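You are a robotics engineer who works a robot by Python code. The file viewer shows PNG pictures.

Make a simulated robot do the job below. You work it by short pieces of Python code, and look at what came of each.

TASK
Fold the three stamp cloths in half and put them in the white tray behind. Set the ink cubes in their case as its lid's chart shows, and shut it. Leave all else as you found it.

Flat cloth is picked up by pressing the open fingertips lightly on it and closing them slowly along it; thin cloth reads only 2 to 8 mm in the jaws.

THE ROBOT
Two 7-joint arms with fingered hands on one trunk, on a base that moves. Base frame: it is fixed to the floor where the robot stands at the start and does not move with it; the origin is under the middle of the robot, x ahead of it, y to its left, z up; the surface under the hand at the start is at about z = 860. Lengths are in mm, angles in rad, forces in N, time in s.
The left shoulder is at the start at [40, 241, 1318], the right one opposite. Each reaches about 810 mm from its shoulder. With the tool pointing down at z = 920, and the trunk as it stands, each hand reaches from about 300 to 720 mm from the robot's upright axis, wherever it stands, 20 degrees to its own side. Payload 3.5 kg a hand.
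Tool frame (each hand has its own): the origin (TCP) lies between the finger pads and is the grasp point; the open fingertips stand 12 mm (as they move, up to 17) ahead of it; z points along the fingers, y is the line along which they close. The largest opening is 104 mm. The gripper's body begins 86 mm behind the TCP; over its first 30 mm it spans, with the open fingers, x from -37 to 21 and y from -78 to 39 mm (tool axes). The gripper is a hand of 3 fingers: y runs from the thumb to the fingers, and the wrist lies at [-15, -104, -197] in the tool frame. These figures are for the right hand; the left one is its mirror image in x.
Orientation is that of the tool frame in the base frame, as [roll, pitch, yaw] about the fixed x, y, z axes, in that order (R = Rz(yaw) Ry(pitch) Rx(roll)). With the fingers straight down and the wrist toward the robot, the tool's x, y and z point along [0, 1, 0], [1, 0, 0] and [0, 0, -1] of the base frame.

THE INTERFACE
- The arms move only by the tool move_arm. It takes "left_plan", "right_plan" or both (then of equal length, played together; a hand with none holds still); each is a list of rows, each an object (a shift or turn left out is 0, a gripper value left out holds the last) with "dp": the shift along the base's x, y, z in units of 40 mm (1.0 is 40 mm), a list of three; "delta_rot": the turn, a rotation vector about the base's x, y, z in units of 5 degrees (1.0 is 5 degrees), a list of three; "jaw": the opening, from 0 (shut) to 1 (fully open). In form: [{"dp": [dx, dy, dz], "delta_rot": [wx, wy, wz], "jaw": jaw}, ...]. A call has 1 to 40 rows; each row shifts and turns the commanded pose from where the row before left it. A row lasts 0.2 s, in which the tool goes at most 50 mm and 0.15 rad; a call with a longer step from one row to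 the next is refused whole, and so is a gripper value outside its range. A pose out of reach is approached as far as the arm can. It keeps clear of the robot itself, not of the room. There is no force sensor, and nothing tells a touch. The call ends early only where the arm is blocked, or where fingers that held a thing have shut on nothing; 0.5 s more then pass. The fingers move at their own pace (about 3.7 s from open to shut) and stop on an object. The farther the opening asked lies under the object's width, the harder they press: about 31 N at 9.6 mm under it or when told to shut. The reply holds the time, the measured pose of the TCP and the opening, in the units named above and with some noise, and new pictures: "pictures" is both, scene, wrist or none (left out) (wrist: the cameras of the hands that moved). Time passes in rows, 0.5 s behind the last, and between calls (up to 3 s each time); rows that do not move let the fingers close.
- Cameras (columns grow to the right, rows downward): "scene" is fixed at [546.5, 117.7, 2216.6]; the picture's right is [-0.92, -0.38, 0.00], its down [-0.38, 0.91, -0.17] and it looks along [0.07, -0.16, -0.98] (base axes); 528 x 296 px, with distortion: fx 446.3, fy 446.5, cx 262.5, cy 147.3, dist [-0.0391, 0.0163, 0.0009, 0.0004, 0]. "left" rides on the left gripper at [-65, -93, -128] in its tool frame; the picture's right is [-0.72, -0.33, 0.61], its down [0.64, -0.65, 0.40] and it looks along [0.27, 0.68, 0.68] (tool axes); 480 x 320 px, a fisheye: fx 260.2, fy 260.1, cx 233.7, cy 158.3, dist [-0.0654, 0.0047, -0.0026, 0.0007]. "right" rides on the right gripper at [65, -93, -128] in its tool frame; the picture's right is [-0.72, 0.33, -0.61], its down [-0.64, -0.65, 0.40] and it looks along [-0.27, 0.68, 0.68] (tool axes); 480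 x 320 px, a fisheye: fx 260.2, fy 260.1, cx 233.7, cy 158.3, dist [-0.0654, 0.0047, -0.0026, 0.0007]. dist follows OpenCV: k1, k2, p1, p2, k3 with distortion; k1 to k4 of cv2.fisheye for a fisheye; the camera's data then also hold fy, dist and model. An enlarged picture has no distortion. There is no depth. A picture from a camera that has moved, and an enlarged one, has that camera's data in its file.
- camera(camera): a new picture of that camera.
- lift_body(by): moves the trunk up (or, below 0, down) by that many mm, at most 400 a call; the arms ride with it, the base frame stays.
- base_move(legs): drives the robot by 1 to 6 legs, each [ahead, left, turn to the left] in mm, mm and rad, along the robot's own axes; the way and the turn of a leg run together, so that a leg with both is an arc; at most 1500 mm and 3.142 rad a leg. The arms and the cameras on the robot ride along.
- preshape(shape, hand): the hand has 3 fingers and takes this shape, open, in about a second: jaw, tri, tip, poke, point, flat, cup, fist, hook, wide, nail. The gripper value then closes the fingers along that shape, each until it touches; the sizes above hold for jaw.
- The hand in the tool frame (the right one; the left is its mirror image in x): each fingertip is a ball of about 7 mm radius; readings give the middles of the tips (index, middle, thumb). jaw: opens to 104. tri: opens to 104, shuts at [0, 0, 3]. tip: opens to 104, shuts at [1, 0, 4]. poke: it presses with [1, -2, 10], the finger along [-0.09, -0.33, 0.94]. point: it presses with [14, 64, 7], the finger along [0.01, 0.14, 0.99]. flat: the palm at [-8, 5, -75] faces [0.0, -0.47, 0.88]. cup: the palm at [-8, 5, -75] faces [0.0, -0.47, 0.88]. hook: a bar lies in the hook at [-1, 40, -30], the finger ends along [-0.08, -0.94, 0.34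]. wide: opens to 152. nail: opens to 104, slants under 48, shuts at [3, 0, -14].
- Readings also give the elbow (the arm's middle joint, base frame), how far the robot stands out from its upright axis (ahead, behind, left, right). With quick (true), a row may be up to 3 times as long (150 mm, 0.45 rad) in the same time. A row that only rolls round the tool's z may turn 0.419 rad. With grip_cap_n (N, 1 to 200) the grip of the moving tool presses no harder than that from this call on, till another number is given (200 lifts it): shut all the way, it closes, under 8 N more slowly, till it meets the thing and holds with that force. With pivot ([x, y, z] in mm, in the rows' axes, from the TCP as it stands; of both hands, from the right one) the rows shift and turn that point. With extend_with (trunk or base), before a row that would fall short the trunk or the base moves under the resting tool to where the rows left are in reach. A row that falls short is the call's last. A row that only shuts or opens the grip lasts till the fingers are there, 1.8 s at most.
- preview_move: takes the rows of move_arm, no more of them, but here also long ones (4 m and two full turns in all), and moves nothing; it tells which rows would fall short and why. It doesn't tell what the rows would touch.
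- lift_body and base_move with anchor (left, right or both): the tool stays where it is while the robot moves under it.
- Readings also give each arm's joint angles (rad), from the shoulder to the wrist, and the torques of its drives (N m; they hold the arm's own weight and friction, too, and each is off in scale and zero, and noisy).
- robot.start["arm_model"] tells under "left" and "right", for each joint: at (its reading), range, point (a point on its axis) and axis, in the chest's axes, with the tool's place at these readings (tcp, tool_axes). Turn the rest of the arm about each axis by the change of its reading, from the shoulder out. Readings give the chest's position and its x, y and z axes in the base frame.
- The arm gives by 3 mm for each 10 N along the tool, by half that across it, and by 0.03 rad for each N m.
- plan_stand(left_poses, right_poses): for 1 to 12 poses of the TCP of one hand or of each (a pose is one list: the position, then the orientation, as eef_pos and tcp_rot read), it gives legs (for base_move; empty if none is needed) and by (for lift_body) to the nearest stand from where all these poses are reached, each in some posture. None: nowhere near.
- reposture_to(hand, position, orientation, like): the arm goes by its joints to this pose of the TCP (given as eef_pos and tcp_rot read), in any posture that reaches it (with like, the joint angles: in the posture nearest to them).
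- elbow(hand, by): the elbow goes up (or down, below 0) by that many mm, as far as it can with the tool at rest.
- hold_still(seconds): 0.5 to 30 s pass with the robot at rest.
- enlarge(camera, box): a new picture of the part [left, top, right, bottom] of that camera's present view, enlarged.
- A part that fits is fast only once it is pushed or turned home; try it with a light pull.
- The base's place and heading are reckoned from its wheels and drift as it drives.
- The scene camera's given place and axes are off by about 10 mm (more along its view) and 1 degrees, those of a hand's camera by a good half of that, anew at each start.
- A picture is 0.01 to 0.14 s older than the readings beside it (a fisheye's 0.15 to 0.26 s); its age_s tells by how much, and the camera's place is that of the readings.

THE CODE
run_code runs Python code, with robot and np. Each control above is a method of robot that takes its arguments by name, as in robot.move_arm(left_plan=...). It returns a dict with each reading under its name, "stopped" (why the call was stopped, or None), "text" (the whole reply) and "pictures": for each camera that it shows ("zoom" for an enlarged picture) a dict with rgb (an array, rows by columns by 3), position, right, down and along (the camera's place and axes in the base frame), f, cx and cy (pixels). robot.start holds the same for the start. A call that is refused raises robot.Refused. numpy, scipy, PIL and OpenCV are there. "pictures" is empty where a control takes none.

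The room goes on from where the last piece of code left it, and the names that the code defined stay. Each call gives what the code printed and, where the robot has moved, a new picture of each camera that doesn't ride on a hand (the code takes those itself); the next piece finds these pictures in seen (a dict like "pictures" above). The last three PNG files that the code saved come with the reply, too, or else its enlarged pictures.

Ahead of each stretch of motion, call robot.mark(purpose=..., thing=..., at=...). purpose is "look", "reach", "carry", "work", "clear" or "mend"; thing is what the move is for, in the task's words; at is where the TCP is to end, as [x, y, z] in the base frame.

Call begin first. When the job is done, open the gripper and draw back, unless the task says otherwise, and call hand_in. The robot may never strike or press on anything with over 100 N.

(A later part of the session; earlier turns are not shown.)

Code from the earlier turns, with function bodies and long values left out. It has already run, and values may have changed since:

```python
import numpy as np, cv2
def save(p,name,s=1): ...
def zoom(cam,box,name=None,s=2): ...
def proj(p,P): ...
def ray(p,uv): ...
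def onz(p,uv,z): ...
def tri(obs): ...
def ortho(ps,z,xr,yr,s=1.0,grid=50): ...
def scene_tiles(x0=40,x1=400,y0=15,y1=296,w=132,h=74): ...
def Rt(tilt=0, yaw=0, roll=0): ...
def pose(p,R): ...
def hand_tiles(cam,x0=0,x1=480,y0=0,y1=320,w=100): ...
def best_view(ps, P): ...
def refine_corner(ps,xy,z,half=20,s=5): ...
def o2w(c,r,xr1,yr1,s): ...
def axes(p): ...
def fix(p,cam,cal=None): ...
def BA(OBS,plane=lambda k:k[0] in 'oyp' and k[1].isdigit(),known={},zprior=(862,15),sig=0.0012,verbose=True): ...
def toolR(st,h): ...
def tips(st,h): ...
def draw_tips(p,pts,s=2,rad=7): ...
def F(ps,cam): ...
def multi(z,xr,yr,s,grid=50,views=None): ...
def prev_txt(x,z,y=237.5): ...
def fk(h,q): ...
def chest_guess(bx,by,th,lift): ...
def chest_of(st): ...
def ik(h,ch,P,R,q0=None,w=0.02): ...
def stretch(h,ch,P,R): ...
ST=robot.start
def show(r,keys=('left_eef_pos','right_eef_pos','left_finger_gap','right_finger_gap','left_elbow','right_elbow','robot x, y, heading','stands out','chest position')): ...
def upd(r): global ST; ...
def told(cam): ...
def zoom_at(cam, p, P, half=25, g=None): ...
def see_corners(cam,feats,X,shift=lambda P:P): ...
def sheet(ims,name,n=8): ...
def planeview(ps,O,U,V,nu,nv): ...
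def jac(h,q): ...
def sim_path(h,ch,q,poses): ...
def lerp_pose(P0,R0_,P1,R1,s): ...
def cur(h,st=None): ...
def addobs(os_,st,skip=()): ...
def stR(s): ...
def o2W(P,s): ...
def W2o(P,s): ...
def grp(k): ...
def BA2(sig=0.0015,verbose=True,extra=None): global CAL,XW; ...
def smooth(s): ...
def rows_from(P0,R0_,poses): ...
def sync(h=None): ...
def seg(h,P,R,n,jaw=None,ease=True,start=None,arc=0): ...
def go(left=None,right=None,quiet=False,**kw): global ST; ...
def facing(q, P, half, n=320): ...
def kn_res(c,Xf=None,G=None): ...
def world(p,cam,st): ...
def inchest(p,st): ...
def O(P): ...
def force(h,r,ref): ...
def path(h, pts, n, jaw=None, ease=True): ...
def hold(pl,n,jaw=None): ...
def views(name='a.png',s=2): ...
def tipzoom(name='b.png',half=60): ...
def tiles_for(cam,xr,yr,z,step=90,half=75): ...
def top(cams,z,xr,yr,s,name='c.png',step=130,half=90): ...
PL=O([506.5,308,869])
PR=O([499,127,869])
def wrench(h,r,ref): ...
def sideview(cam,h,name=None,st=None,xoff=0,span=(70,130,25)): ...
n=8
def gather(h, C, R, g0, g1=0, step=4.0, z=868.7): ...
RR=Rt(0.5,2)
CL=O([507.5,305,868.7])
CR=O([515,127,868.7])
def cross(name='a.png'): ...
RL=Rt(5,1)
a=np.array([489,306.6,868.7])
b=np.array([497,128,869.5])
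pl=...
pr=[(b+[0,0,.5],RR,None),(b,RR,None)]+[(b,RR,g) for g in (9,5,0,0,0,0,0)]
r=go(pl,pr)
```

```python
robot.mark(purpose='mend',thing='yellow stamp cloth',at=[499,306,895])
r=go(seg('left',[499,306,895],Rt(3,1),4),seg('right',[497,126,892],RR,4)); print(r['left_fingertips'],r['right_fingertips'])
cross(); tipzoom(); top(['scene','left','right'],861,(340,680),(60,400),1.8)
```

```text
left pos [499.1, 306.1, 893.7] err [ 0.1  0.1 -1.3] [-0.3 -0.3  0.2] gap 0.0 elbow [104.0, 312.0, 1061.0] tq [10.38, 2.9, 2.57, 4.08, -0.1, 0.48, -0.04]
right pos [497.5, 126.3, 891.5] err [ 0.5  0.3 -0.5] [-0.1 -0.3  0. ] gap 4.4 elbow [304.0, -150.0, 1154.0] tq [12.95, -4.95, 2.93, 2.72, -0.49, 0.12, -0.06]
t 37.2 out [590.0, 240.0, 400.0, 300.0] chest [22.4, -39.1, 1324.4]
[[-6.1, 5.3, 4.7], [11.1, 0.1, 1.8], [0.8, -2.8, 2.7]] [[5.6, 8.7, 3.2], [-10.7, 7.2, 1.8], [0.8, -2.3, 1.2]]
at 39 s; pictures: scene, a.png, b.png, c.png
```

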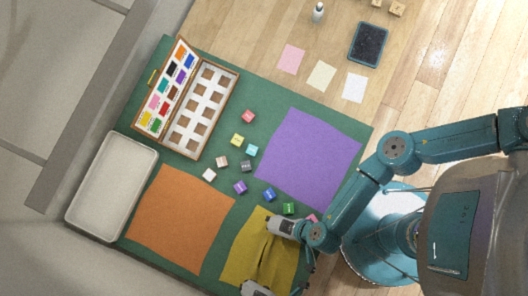

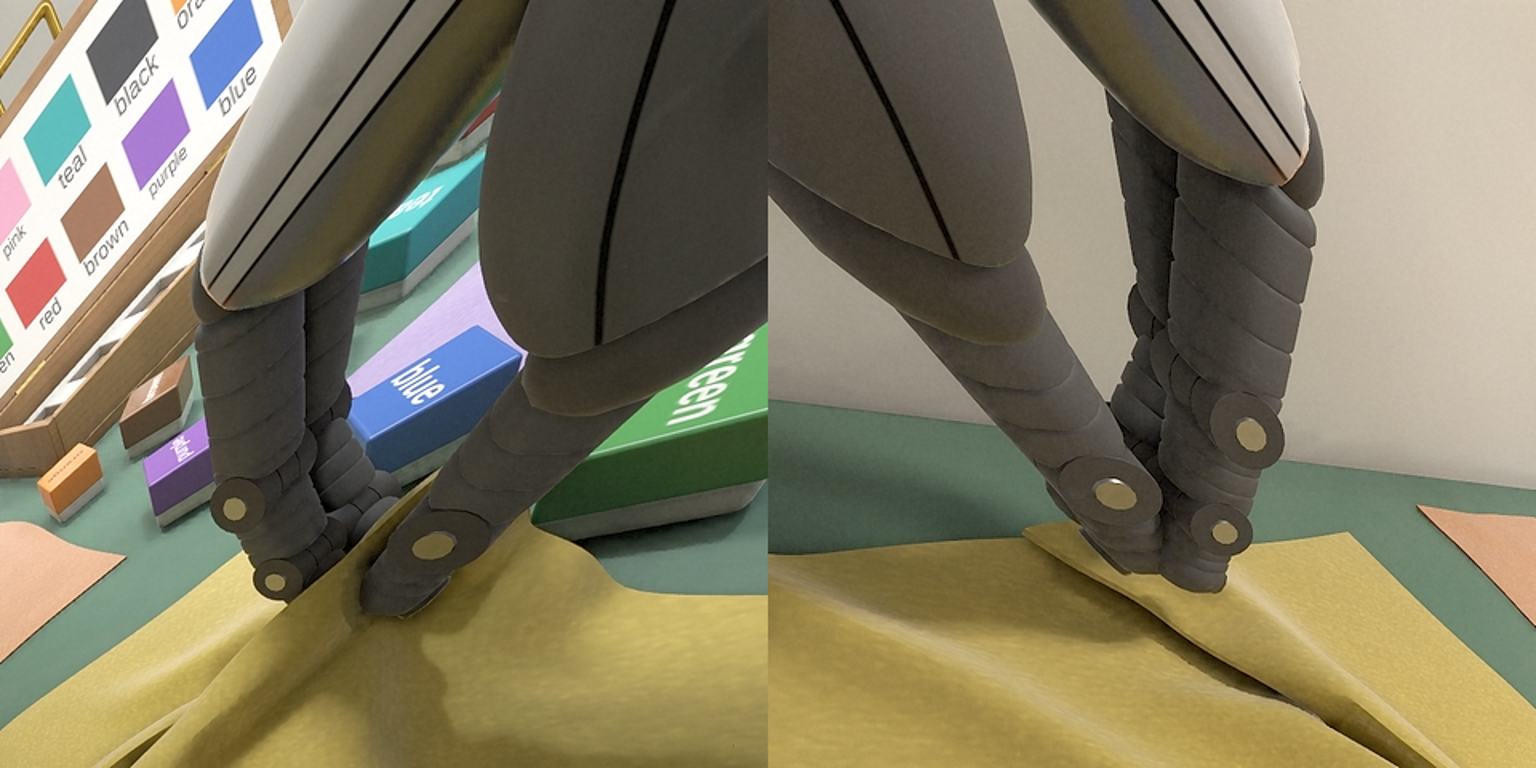

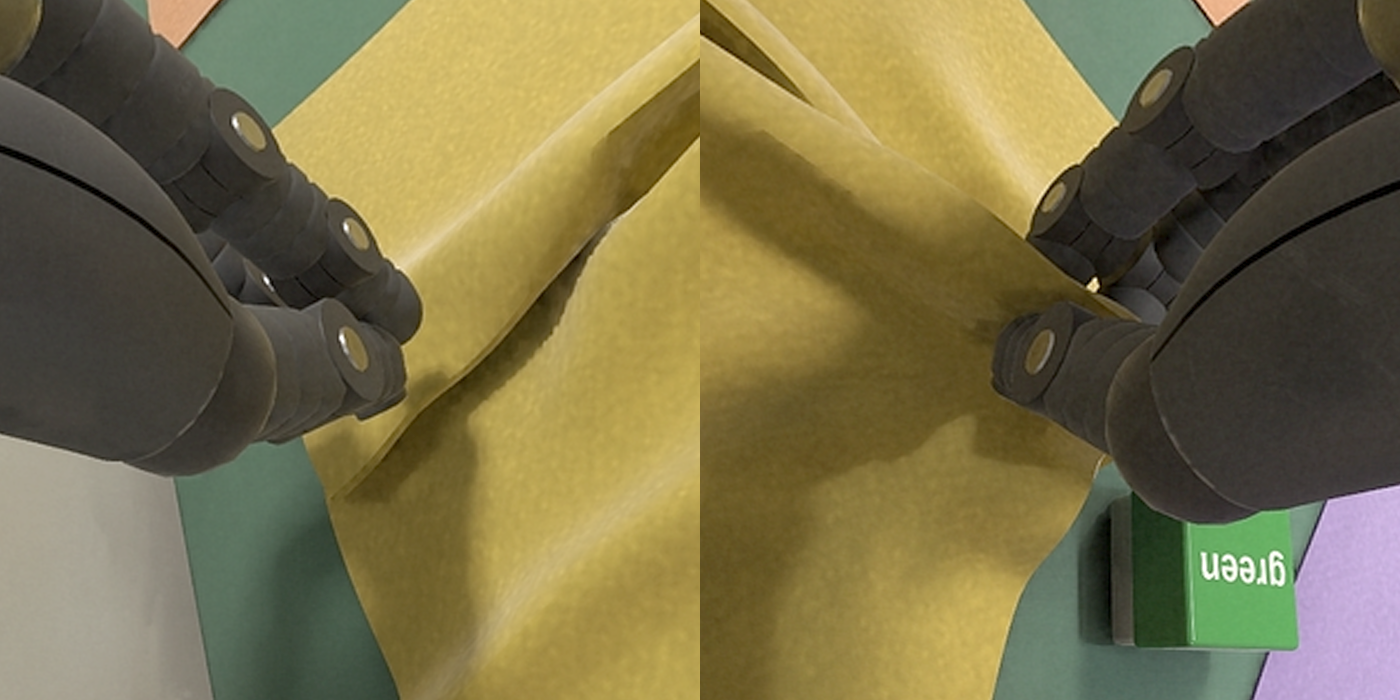

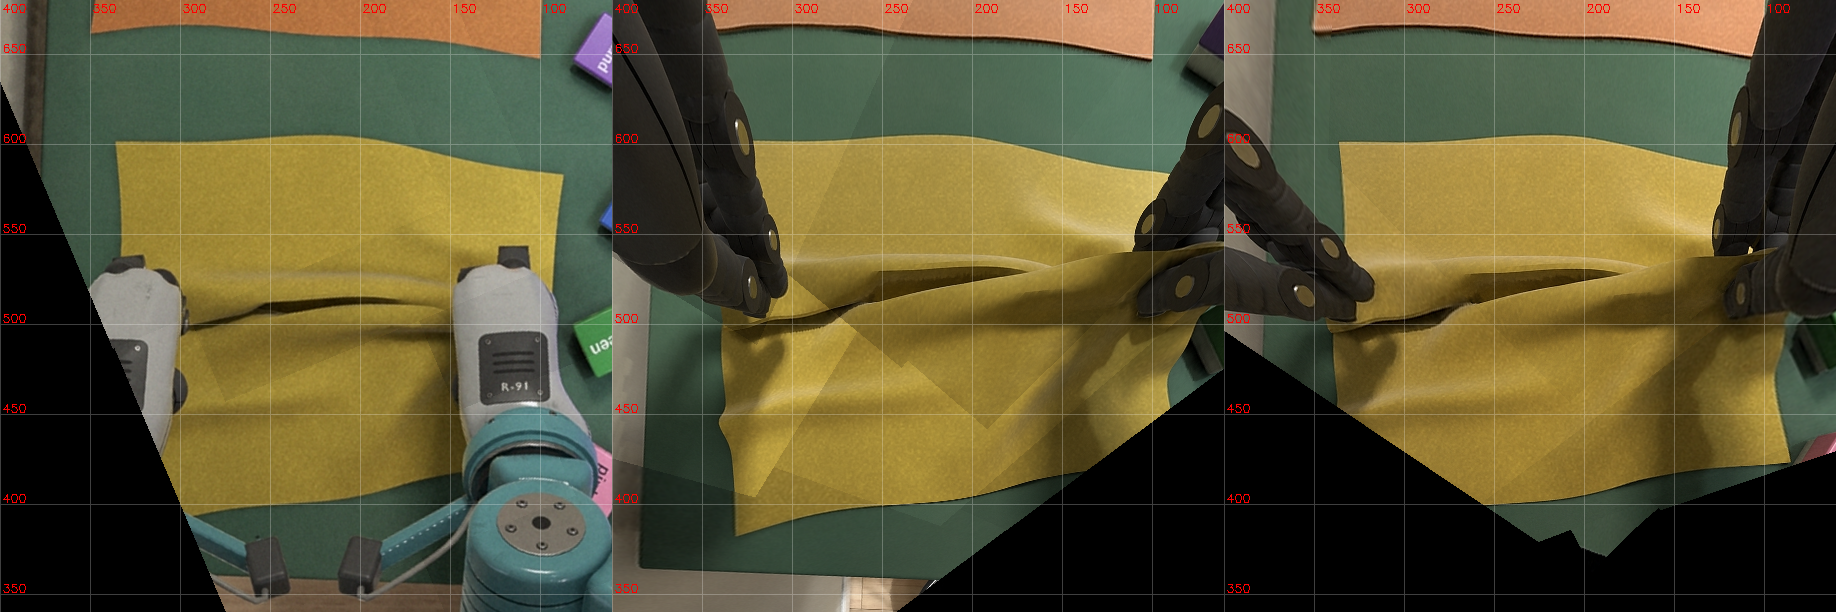

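```python
robot.mark(purpose='mend',thing='yellow stamp cloth',at=[565,304,886])
Rn=Rt(-3,1)
pl=seg('left',[520,304,890],Rn,4,48)
pl+=seg('left',[520,304,869.5],Rn,4,48,start=pl[-1][:2])
pl+=seg('left',[566,304,869.5],Rn,8,48,start=pl[-1][:2])
pl+=seg('left',[560,304,888],Rt(1,1),3,48,start=pl[-1][:2])
r=go(pl); print(r['left_fingertips'],r['right_fingertips'])
top(['scene','left','right'],861,(340,680),(60,400),1.8)
```

```text
left pos [559.6, 303.8, 886.6] err [-0.4 -0.2 -1.4] [-0.1  0.2  0.1] gap 47.6 elbow [173.0, 295.0, 1094.0] tq [13.05, 1.41, 2.17, 4.05, 0.0, 0.41, -0.06]
t 43.0 out [680.0, 240.0, 360.0, 300.0] chest [22.5, -39.0, 1324.3]
[[-5.9, 31.5, 4.1], [11.1, 32.0, 4.0], [0.2, -31.6, 3.1]] [[5.6, 8.7, 3.2], [-10.7, 7.2, 1.8], [0.8, -2.3, 1.2]]
at 43 s; pictures: scene, c.png
```

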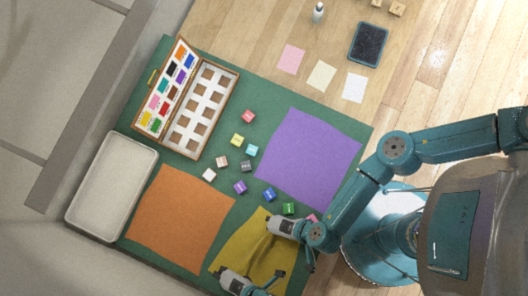

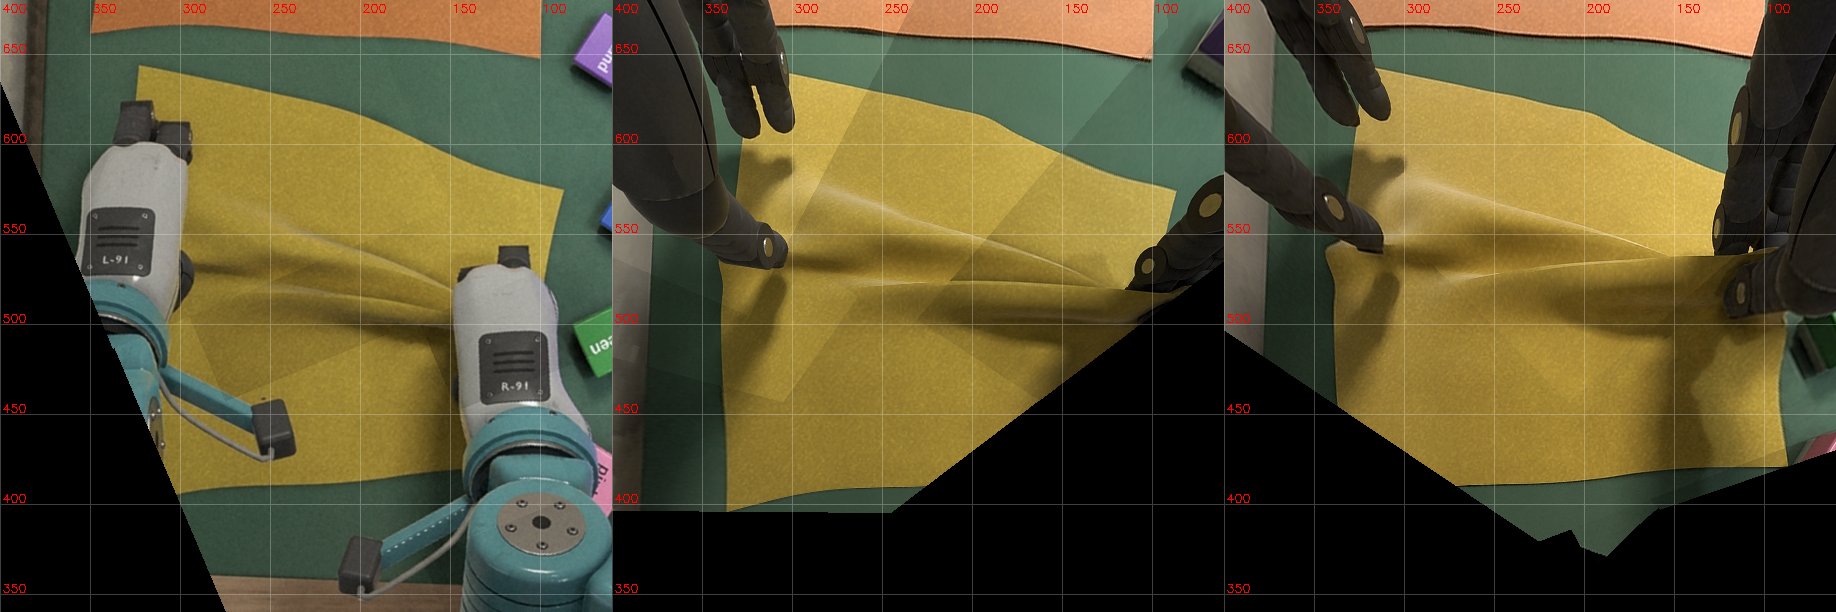

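```python
views()
z=zoom('right',[0,0,160,130],'b.png',2)
```

```text
at 43 s; pictures: a.png, b.png
```

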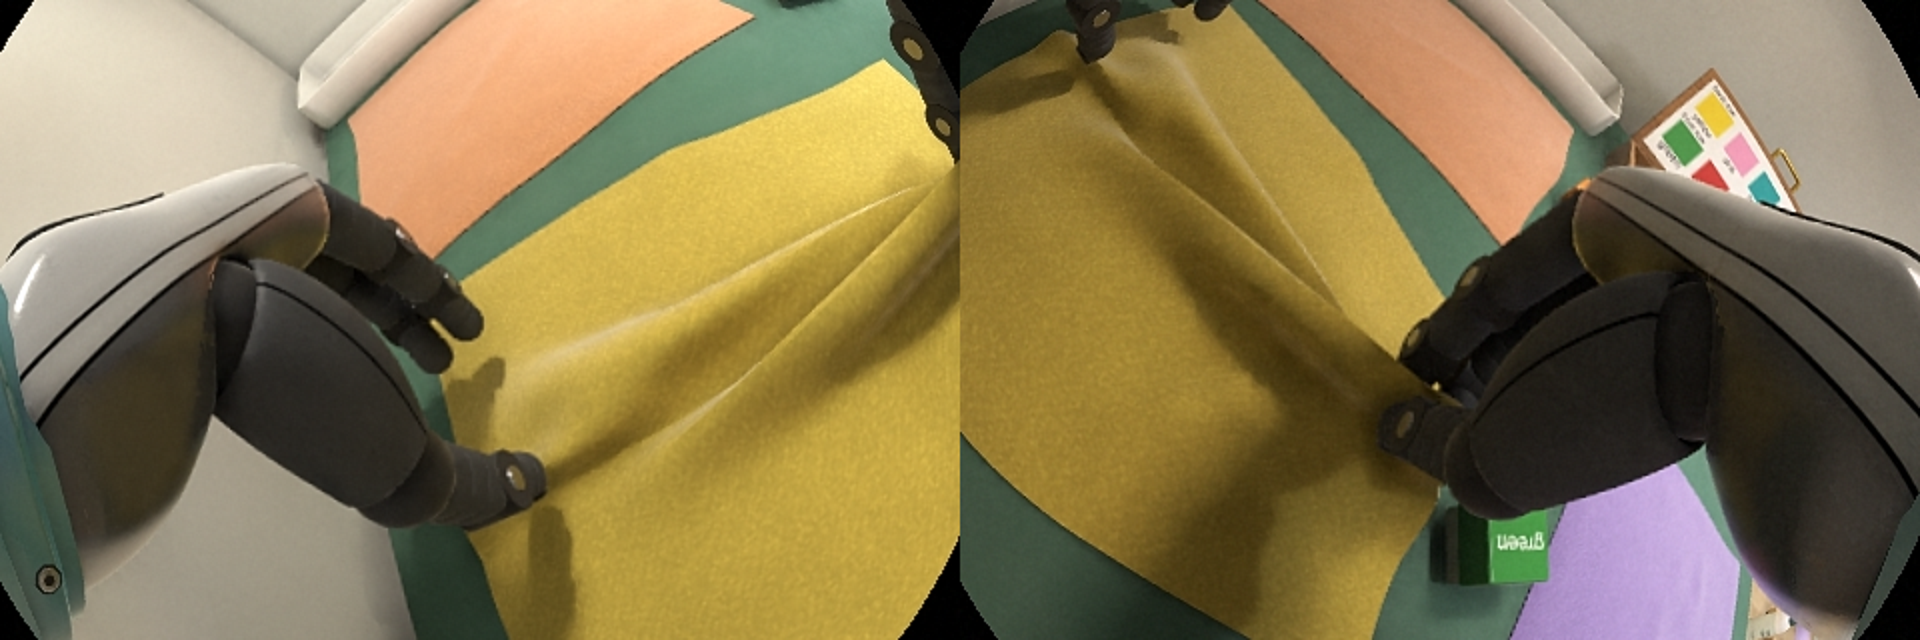

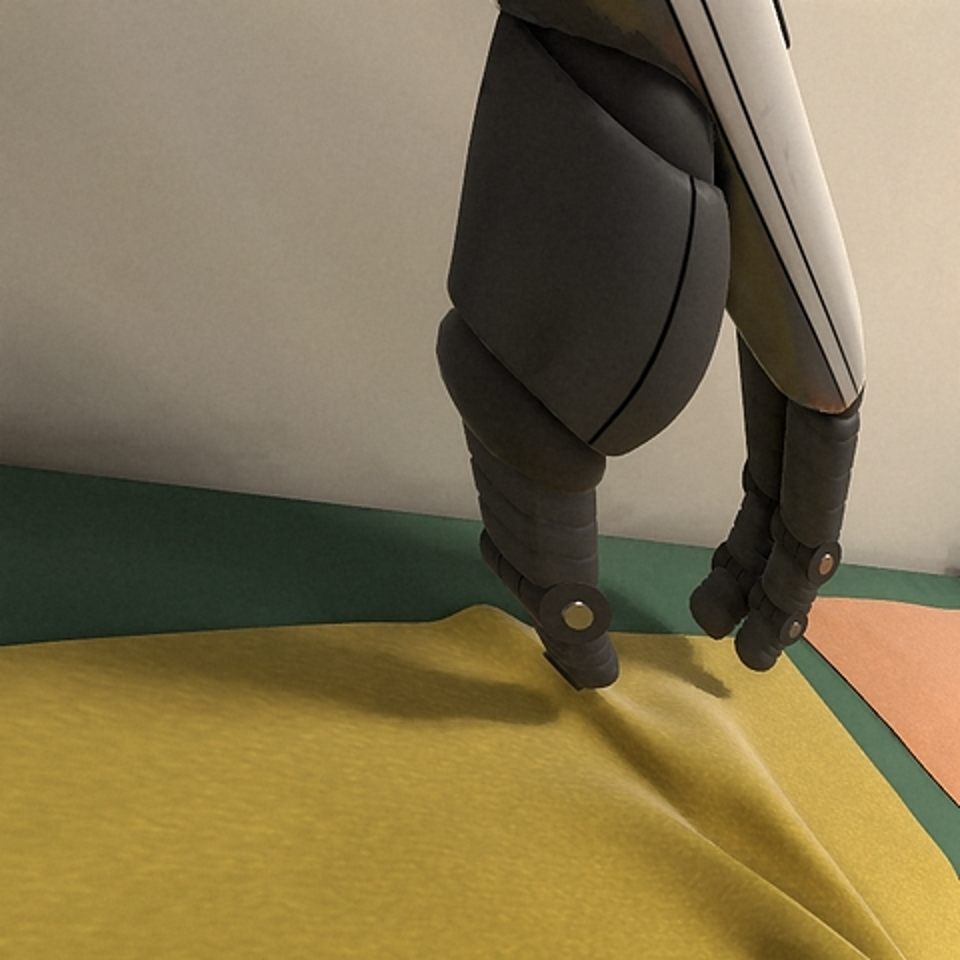

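```python
RL=Rt(1.7,1); C=np.array([523.,303,868.])
robot.mark(purpose='work',thing='yellow stamp cloth',at=[515,303,868])
pl=seg('left',C+[0,0,17],RL,4,39); pl+=seg('left',C,RL,4,39,start=pl[-1][:2])
pl+=[(C-[0.01,0,0],RL,39)]+[(C-[(39-g)*0.35,0,0],RL,g) for g in (35,31,27,23,19)]
r=go(pl); print(r['left_fingertips'],r['right_fingertips'])
cross(); tipzoom()
```

```text
left pos [518.8, 303.1, 870.6] err [2.8 0.1 2.6] [-0.1 -0.8  0.1] gap 12.2 elbow [126.0, 302.0, 1067.0] tq [6.53, 2.88, 1.4, 2.41, -0.13, -0.47, -0.11]
t 46.2 out [620.0, 240.0, 380.0, 300.0] chest [22.1, -39.4, 1324.4]
[[-4.7, 8.5, 1.7], [11.6, 10.9, 2.2], [-1.1, -3.0, -0.8]] [[5.6, 8.7, 3.2], [-10.7, 7.2, 1.8], [0.8, -2.3, 1.2]]
at 46 s; pictures: scene, a.png, b.png
```

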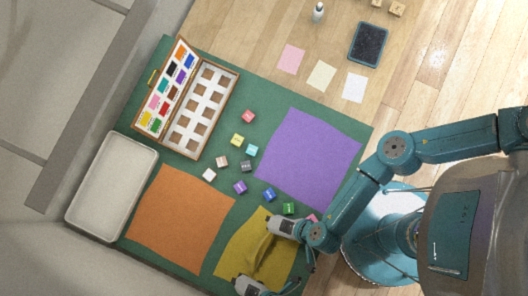

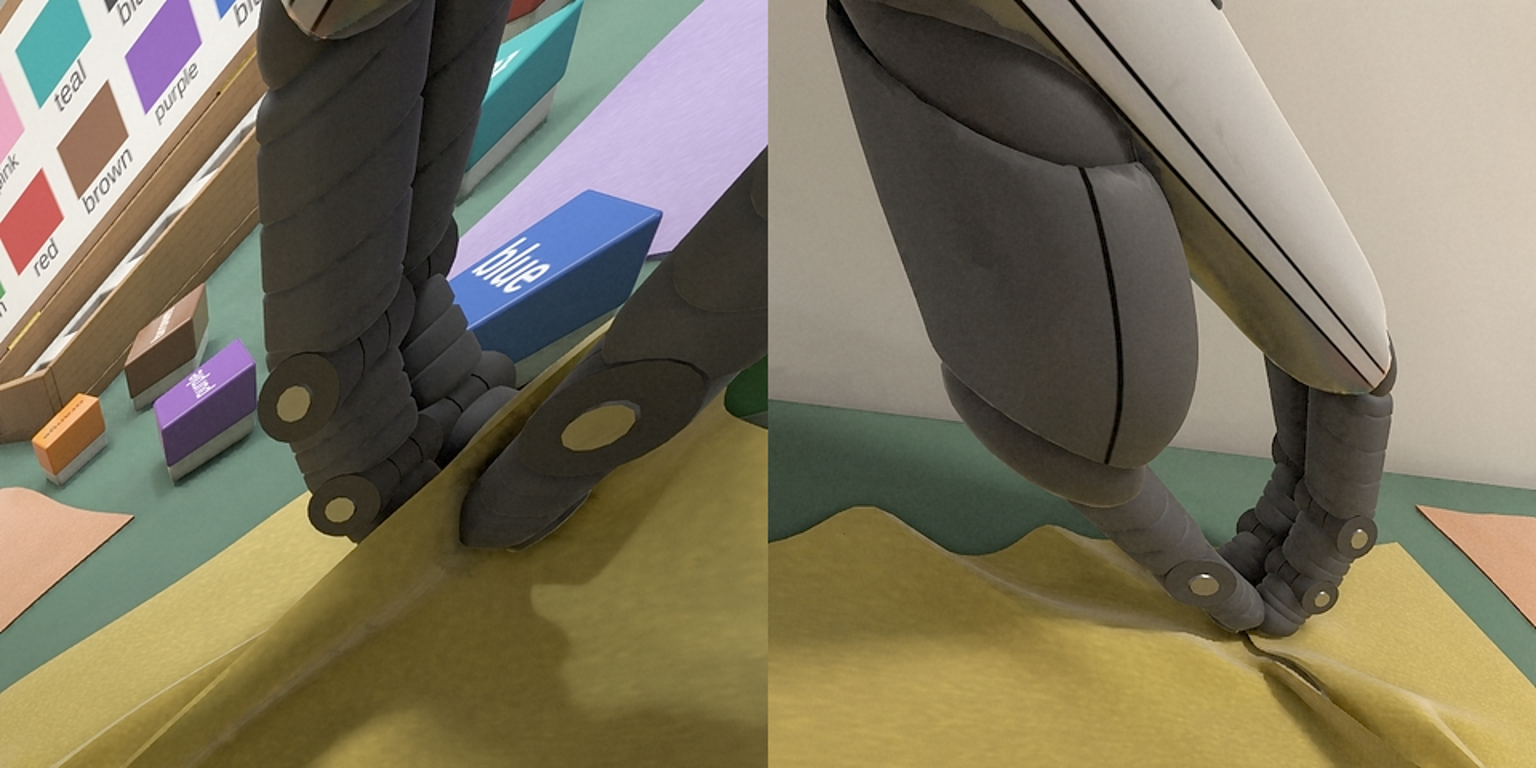

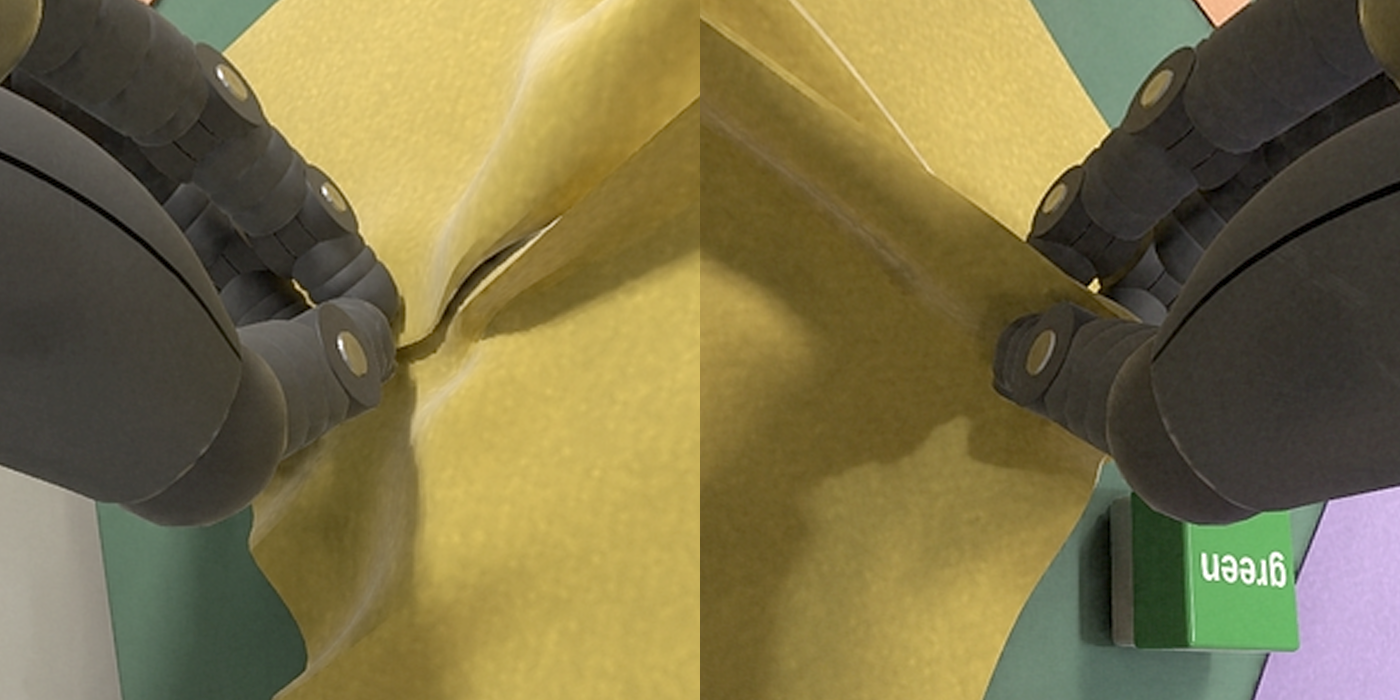

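```python
robot.mark(purpose='mend',thing='yellow stamp cloth',at=[545,303,888])
Rn=Rt(-2,1)
pl=[(np.array([517.,303,869.5]),Rt(0,1),None)]
n=9
pl+=[(p,r_,20+(58-20)*(i+1)/n) for i,(p,r_,_) in enumerate(seg('left',[543,303,869.5],Rn,n,start=pl[-1][:2]))]
pl+=seg('left',[540,303,890],Rt(1,1),3,58,start=pl[-1][:2])
r=go(pl); print(r['left_fingertips'],r['right_fingertips'])
top(['scene','left','right'],861,(340,680),(60,400),1.8); views()
z=zoom('right',[0,0,160,130],'b.png',2)
```

```text
left pos [540.2, 302.8, 888.5] err [ 0.2 -0.2 -1.5] [-0.2 -0.1 -0. ] gap 58.5 elbow [152.0, 300.0, 1081.0] tq [11.56, 2.27, 2.43, 4.5, -0.08, 0.35, 0.02]
t 49.2 out [660.0, 240.0, 370.0, 300.0] chest [22.5, -39.0, 1324.3]
[[-6.2, 36.8, 3.3], [11.3, 37.0, 3.9], [-0.1, -36.1, 3.6]] [[5.6, 8.7, 3.2], [-10.7, 7.2, 1.8], [0.8, -2.3, 1.2]]
at 49 s; pictures: scene, c.png, a.png, b.png
```

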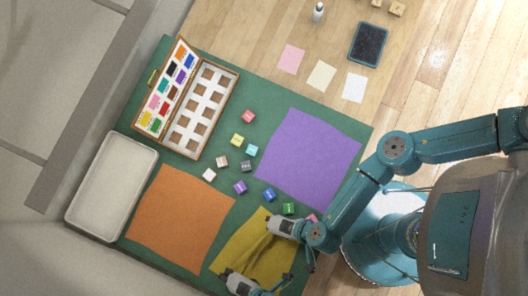

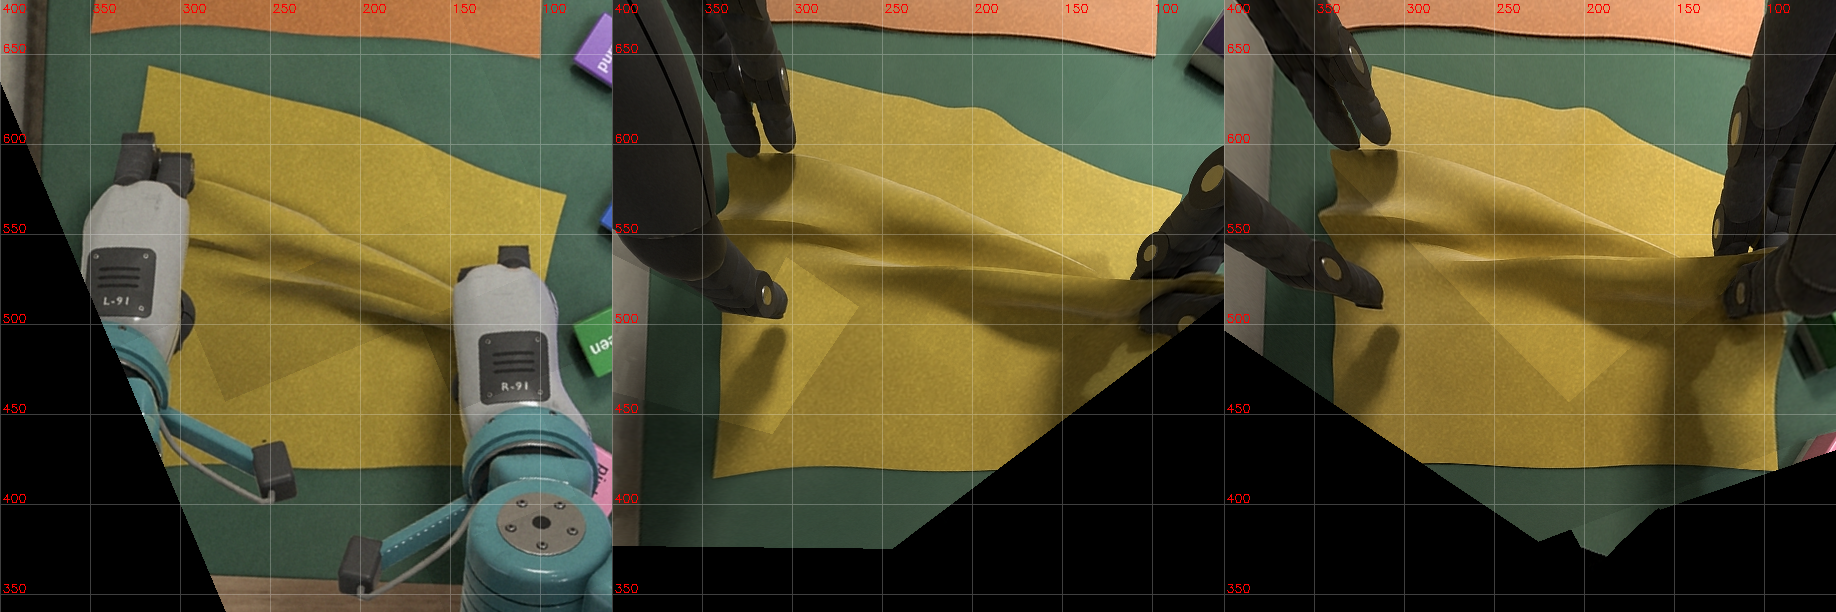

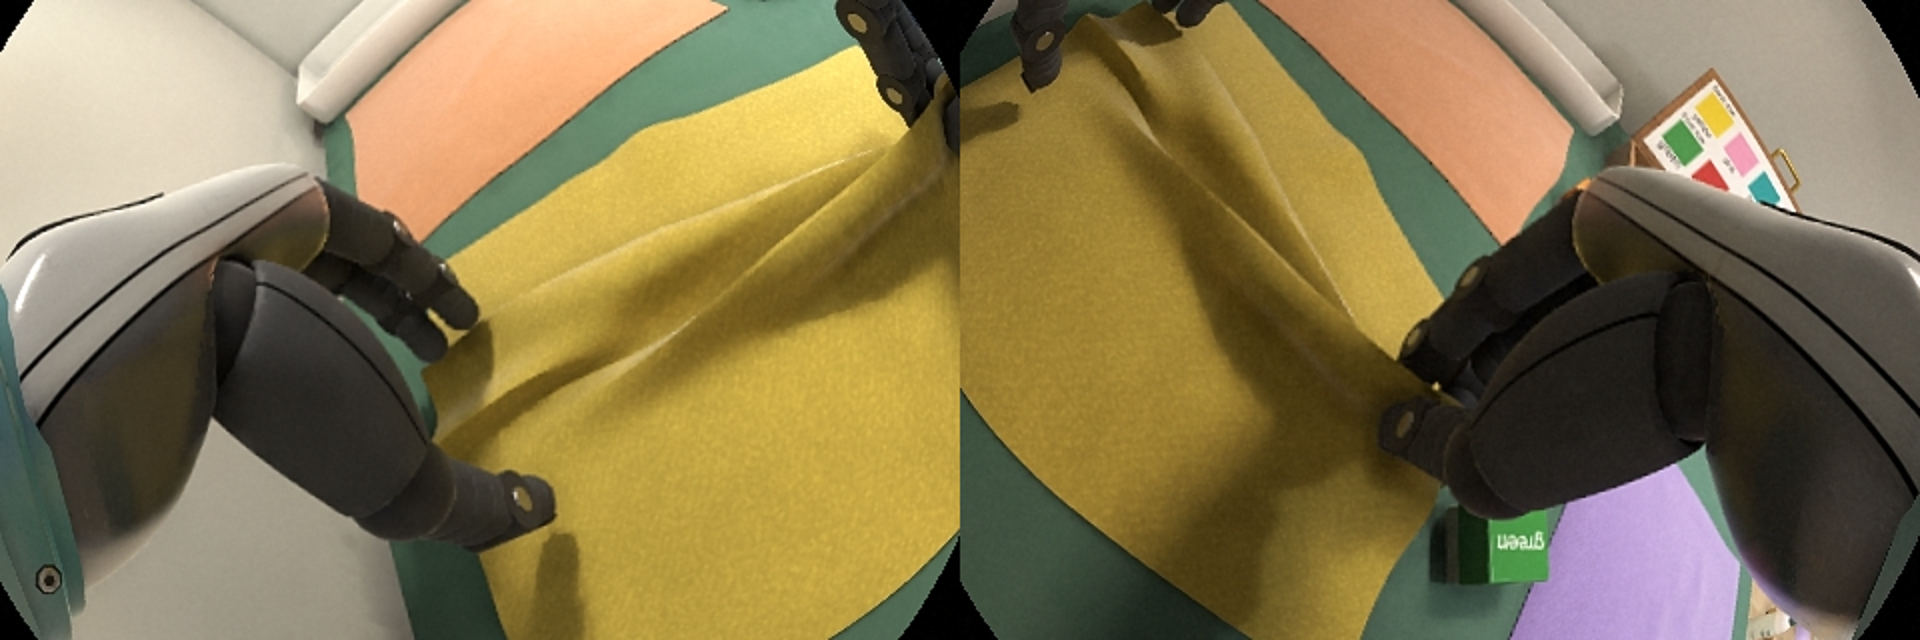

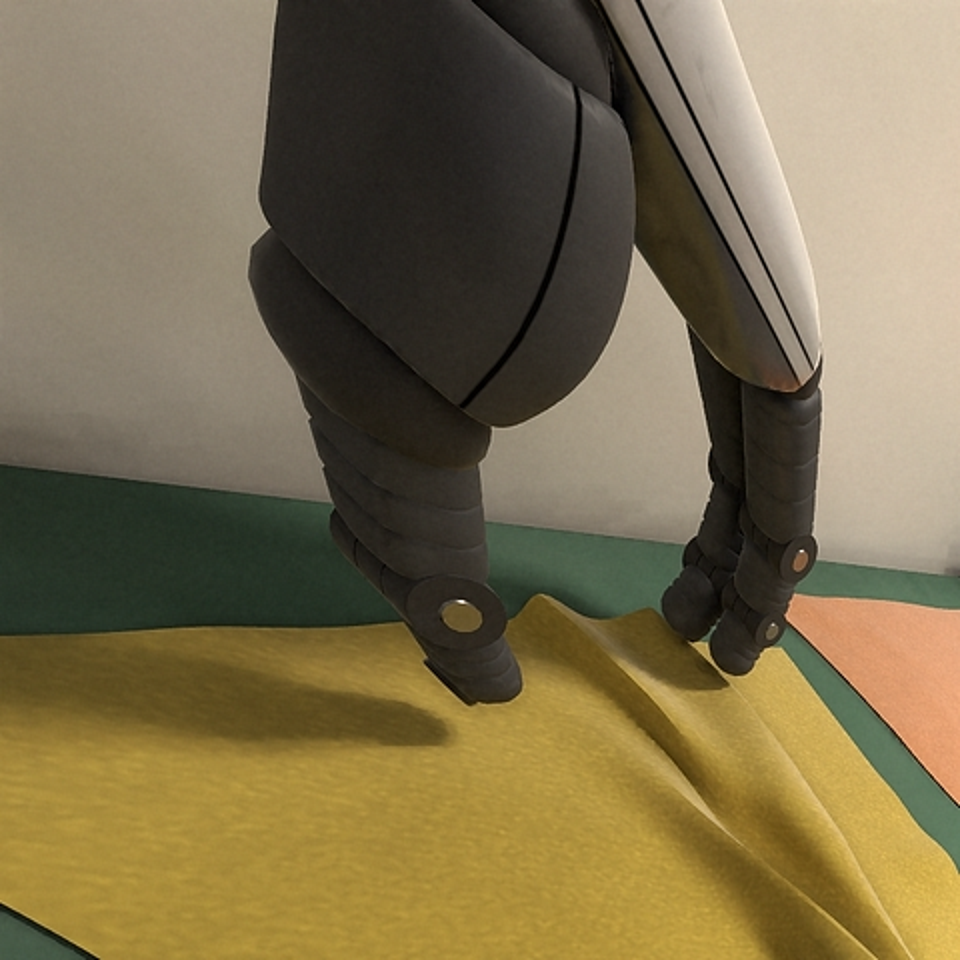

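```python
RL=Rt(2.5,2); C=np.array([544.,304,870.3])
robot.mark(purpose='work',thing='yellow stamp cloth',at=[544,304,870])
pl=seg('left',C+[0,0,20],RL,3,33); pl+=hold(pl,2,33); pl+=seg('left',C,RL,4,33,start=pl[-1][:2])
def snap(h='left'):
    o='right' if h=='left' else 'left'; P=np.array(ST[h+'_eef_pos']); ims=[]
    for c in (o,h):
        p=told(c); z=zoom_at(c,p,P,45)
        if z is None: z=zoom(c,[380,0,480,100] if c=='left' else [0,0,100,100])
        q=fix(z,c); d=P-q['position']; d/=np.linalg.norm(d); a=np.cross(d,[0,0,1.]); a/=np.linalg.norm(a); b=np.cross(d,a)
        im=planeview([q],P-45*a-45*b,a*0.2,b*0.2,450,400); ims.append((255*(im/255.)**0.7).astype(np.uint8))
    return np.vstack(ims)
r=go(pl); print(r['left_fingertips']); ims=[snap()]
for g in (27,21):
    r=go([(C,RL,g)]); print(r['left_fingertips']); ims.append(snap())
save(np.hstack(ims),'a.png')
```

```text
left pos [544.8, 304.4, 872.9] err [0.8 0.4 2.6] [-0.1 -0.  -0.2] gap 33.0 elbow [153.0, 296.0, 1080.0] tq [9.29, 1.16, 1.29, 2.62, -0.13, 0.08, -0.02]
t 51.4 out [660.0, 240.0, 370.0, 300.0] chest [21.8, -39.3, 1324.5]
[[-6.6, 23.7, 4.1], [11.0, 23.1, 4.1], [0.7, -24.3, 3.3]]
left pos [544.1, 304.3, 869.4] err [ 0.1  0.3 -0.9] [-0.1  0.1 -0.2] gap 21.1 elbow [153.0, 295.0, 1079.0] tq [10.72, 1.9, 2.27, 4.16, -0.1, 0.34, -0.02]
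t 52.3 out [650.0, 240.0, 370.0, 300.0] chest [22.2, -39.1, 1324.3]
[[-5.9, 10.1, 1.0], [11.3, 15.0, 2.4], [-1.0, -5.4, -0.9]]
left pos [545.3, 304.4, 871.5] err [1.3 0.4 1.2] [-0.2 -0.1 -0.2] gap 19.0 elbow [153.0, 296.0, 1080.0] tq [9.36, 1.78, 1.64, 2.72, -0.2, -0.24, -0.1]
t 53.1 out [650.0, 240.0, 370.0, 300.0] chest [22.4, -39.3, 1324.4]
[[-6.4, 17.6, 3.8], [10.6, 16.8, 3.8], [0.2, -12.1, 1.9]]
at 53 s; pictures: scene, a.png
```

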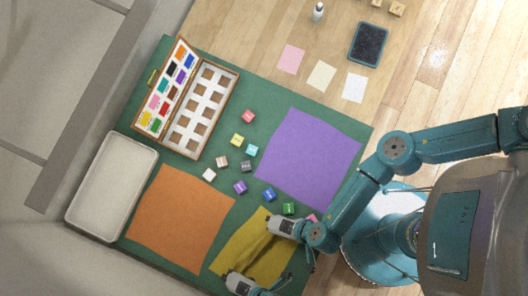

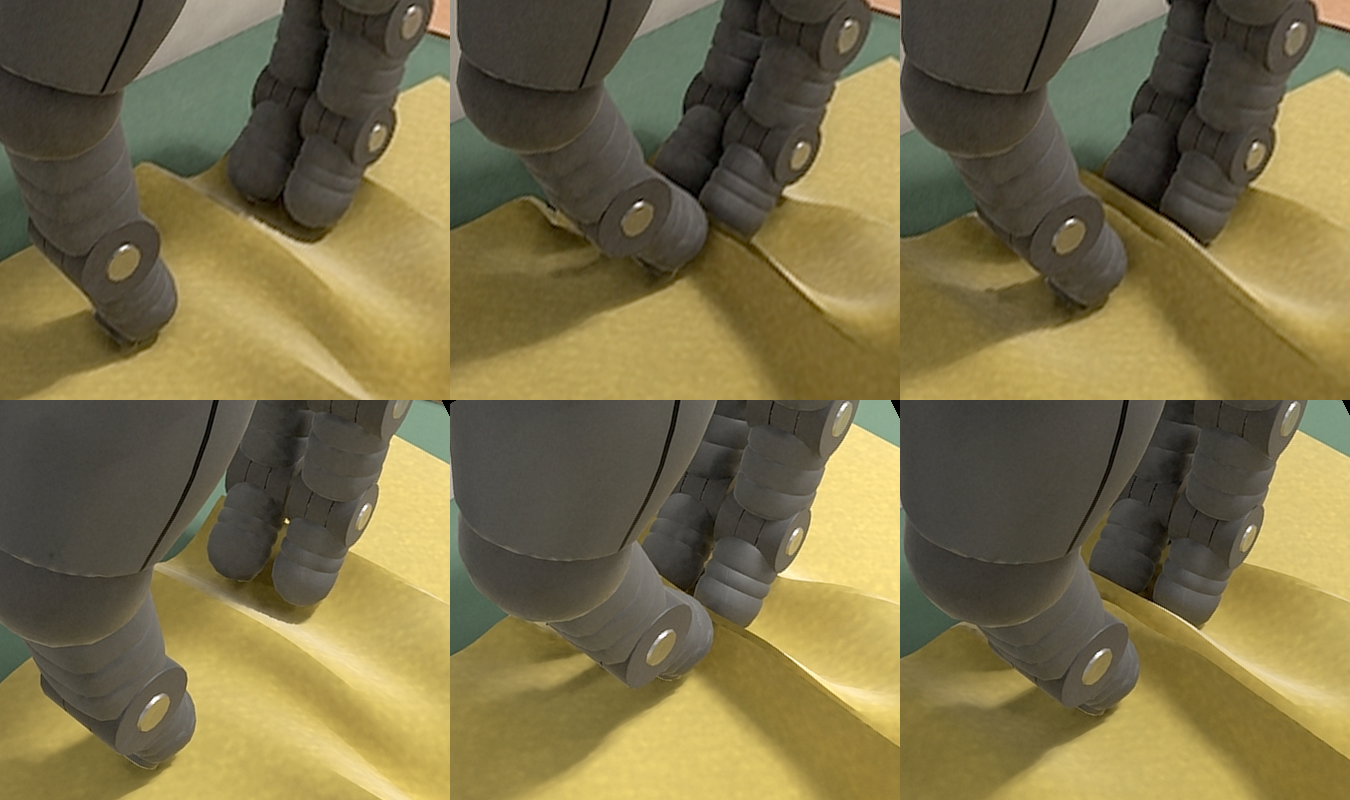

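```python
robot.mark(purpose='mend',thing='yellow stamp cloth',at=[545,304,868])
RL=Rt(3,2)
pl=[(np.array([544.,304,874]),RL,None),(np.array([543.,304,878]),RL,22),(np.array([540.,304,878]),RL,29),(np.array([538.,304,878]),RL,34),(np.array([538.,304,877]),RL,34),(np.array([538.,304,872]),RL,34),(np.array([538.,304,868.5]),RL,34),(np.array([538.,304,868]),RL,34)]
r=go(pl); ims=[snap()]; print(r['left_fingertips'])
pl=[(np.array([539.,304,867.5]),RL,28),(np.array([541.,304,867]),RL,20),(np.array([543.,304,866.5]),RL,12),(np.array([544.,304,866.5]),RL,0),(np.array([544.,304,866.5]),RL,0),(np.array([544.,304,866.5]),RL,0)]
r=go(pl); ims.append(snap()); print(r['left_fingertips'])
save(np.hstack(ims),'a.png')
```

```text
left pos [538.6, 304.6, 872.5] err [0.6 0.6 4.5] [ 0.  -0.  -0.1] gap 36.4 elbow [145.0, 297.0, 1076.0] tq [7.37, 0.93, 0.82, 1.7, -0.13, 0.12, -0.11]
t 55.2 out [650.0, 240.0, 370.0, 300.0] chest [21.3, -39.5, 1324.4]
[[-6.0, 24.0, 4.4], [10.7, 24.2, 4.6], [0.9, -26.6, 1.8]]
left pos [544.2, 304.6, 870.2] err [0.2 0.6 3.7] [ 0.  -0.5 -0.2] gap 8.6 elbow [150.0, 295.0, 1078.0] tq [8.15, 0.7, 0.87, 2.24, -0.05, 0.17, -0.04]
t 57.2 out [640.0, 240.0, 370.0, 300.0] chest [21.2, -39.4, 1324.4]
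[[-5.1, 9.6, 2.4], [11.9, 7.2, 2.2], [-2.1, -4.8, 0.1]]
at 57 s; pictures: scene, a.png
```

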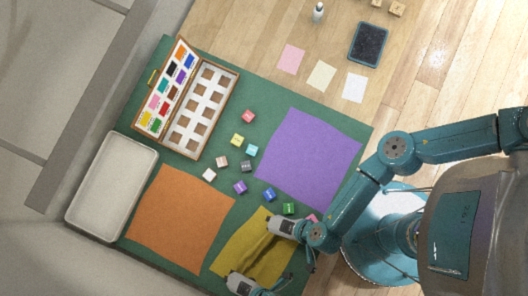

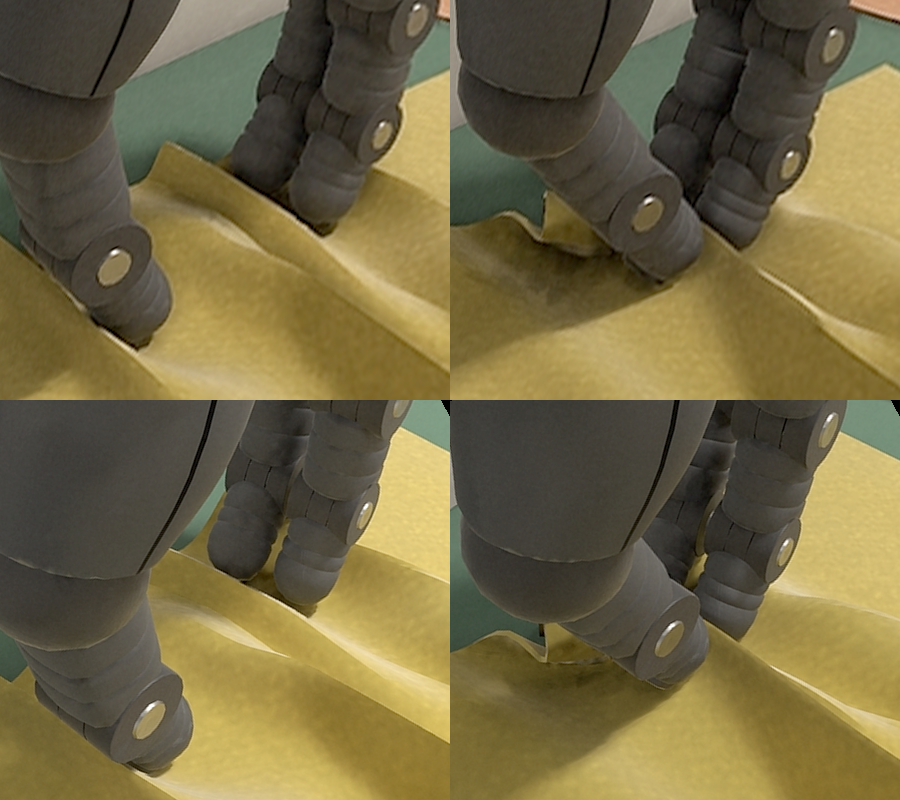

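```python
robot.mark(purpose='work',thing='yellow stamp cloth',at=[535,300,930])
pl=path('left',[([543,303,890],Rt(3,2)),([535,301,930],Rt(5,2))],8); pr=path('right',[([505,125,900],Rt(1,2)),([533,124,930],Rt(5,4))],8)
r=go(pl,pr); print(r['left_fingertips'],r['right_fingertips'])
views(); save(np.hstack([snap('left'),snap('right')]),'b.png')
```

```text
left pos [535.3, 301.3, 929.1] err [ 0.3  0.3 -0.9] [ 0.  -0.1 -0.1] gap 0.0 elbow [137.0, 306.0, 1074.0] tq [11.46, 2.22, 2.57, 4.17, -0.08, 0.48, -0.02]
right pos [533.5, 124.4, 929.5] err [ 0.5  0.4 -0.5] [ 0.1  0.1 -0.2] gap 4.4 elbow [325.0, -157.0, 1179.0] tq [13.21, -3.97, 3.05, 2.45, -0.55, 0.2, -0.12]
t 59.3 out [630.0, 240.0, 380.0, 300.0] chest [22.4, -39.1, 1324.0]
[[-5.6, 10.1, 5.3], [12.0, 1.6, 1.4], [-2.7, -4.1, 1.0]] [[5.6, 8.7, 3.2], [-10.7, 7.2, 1.8], [0.8, -2.3, 1.2]]
at 60 s; pictures: scene, a.png, b.png
```

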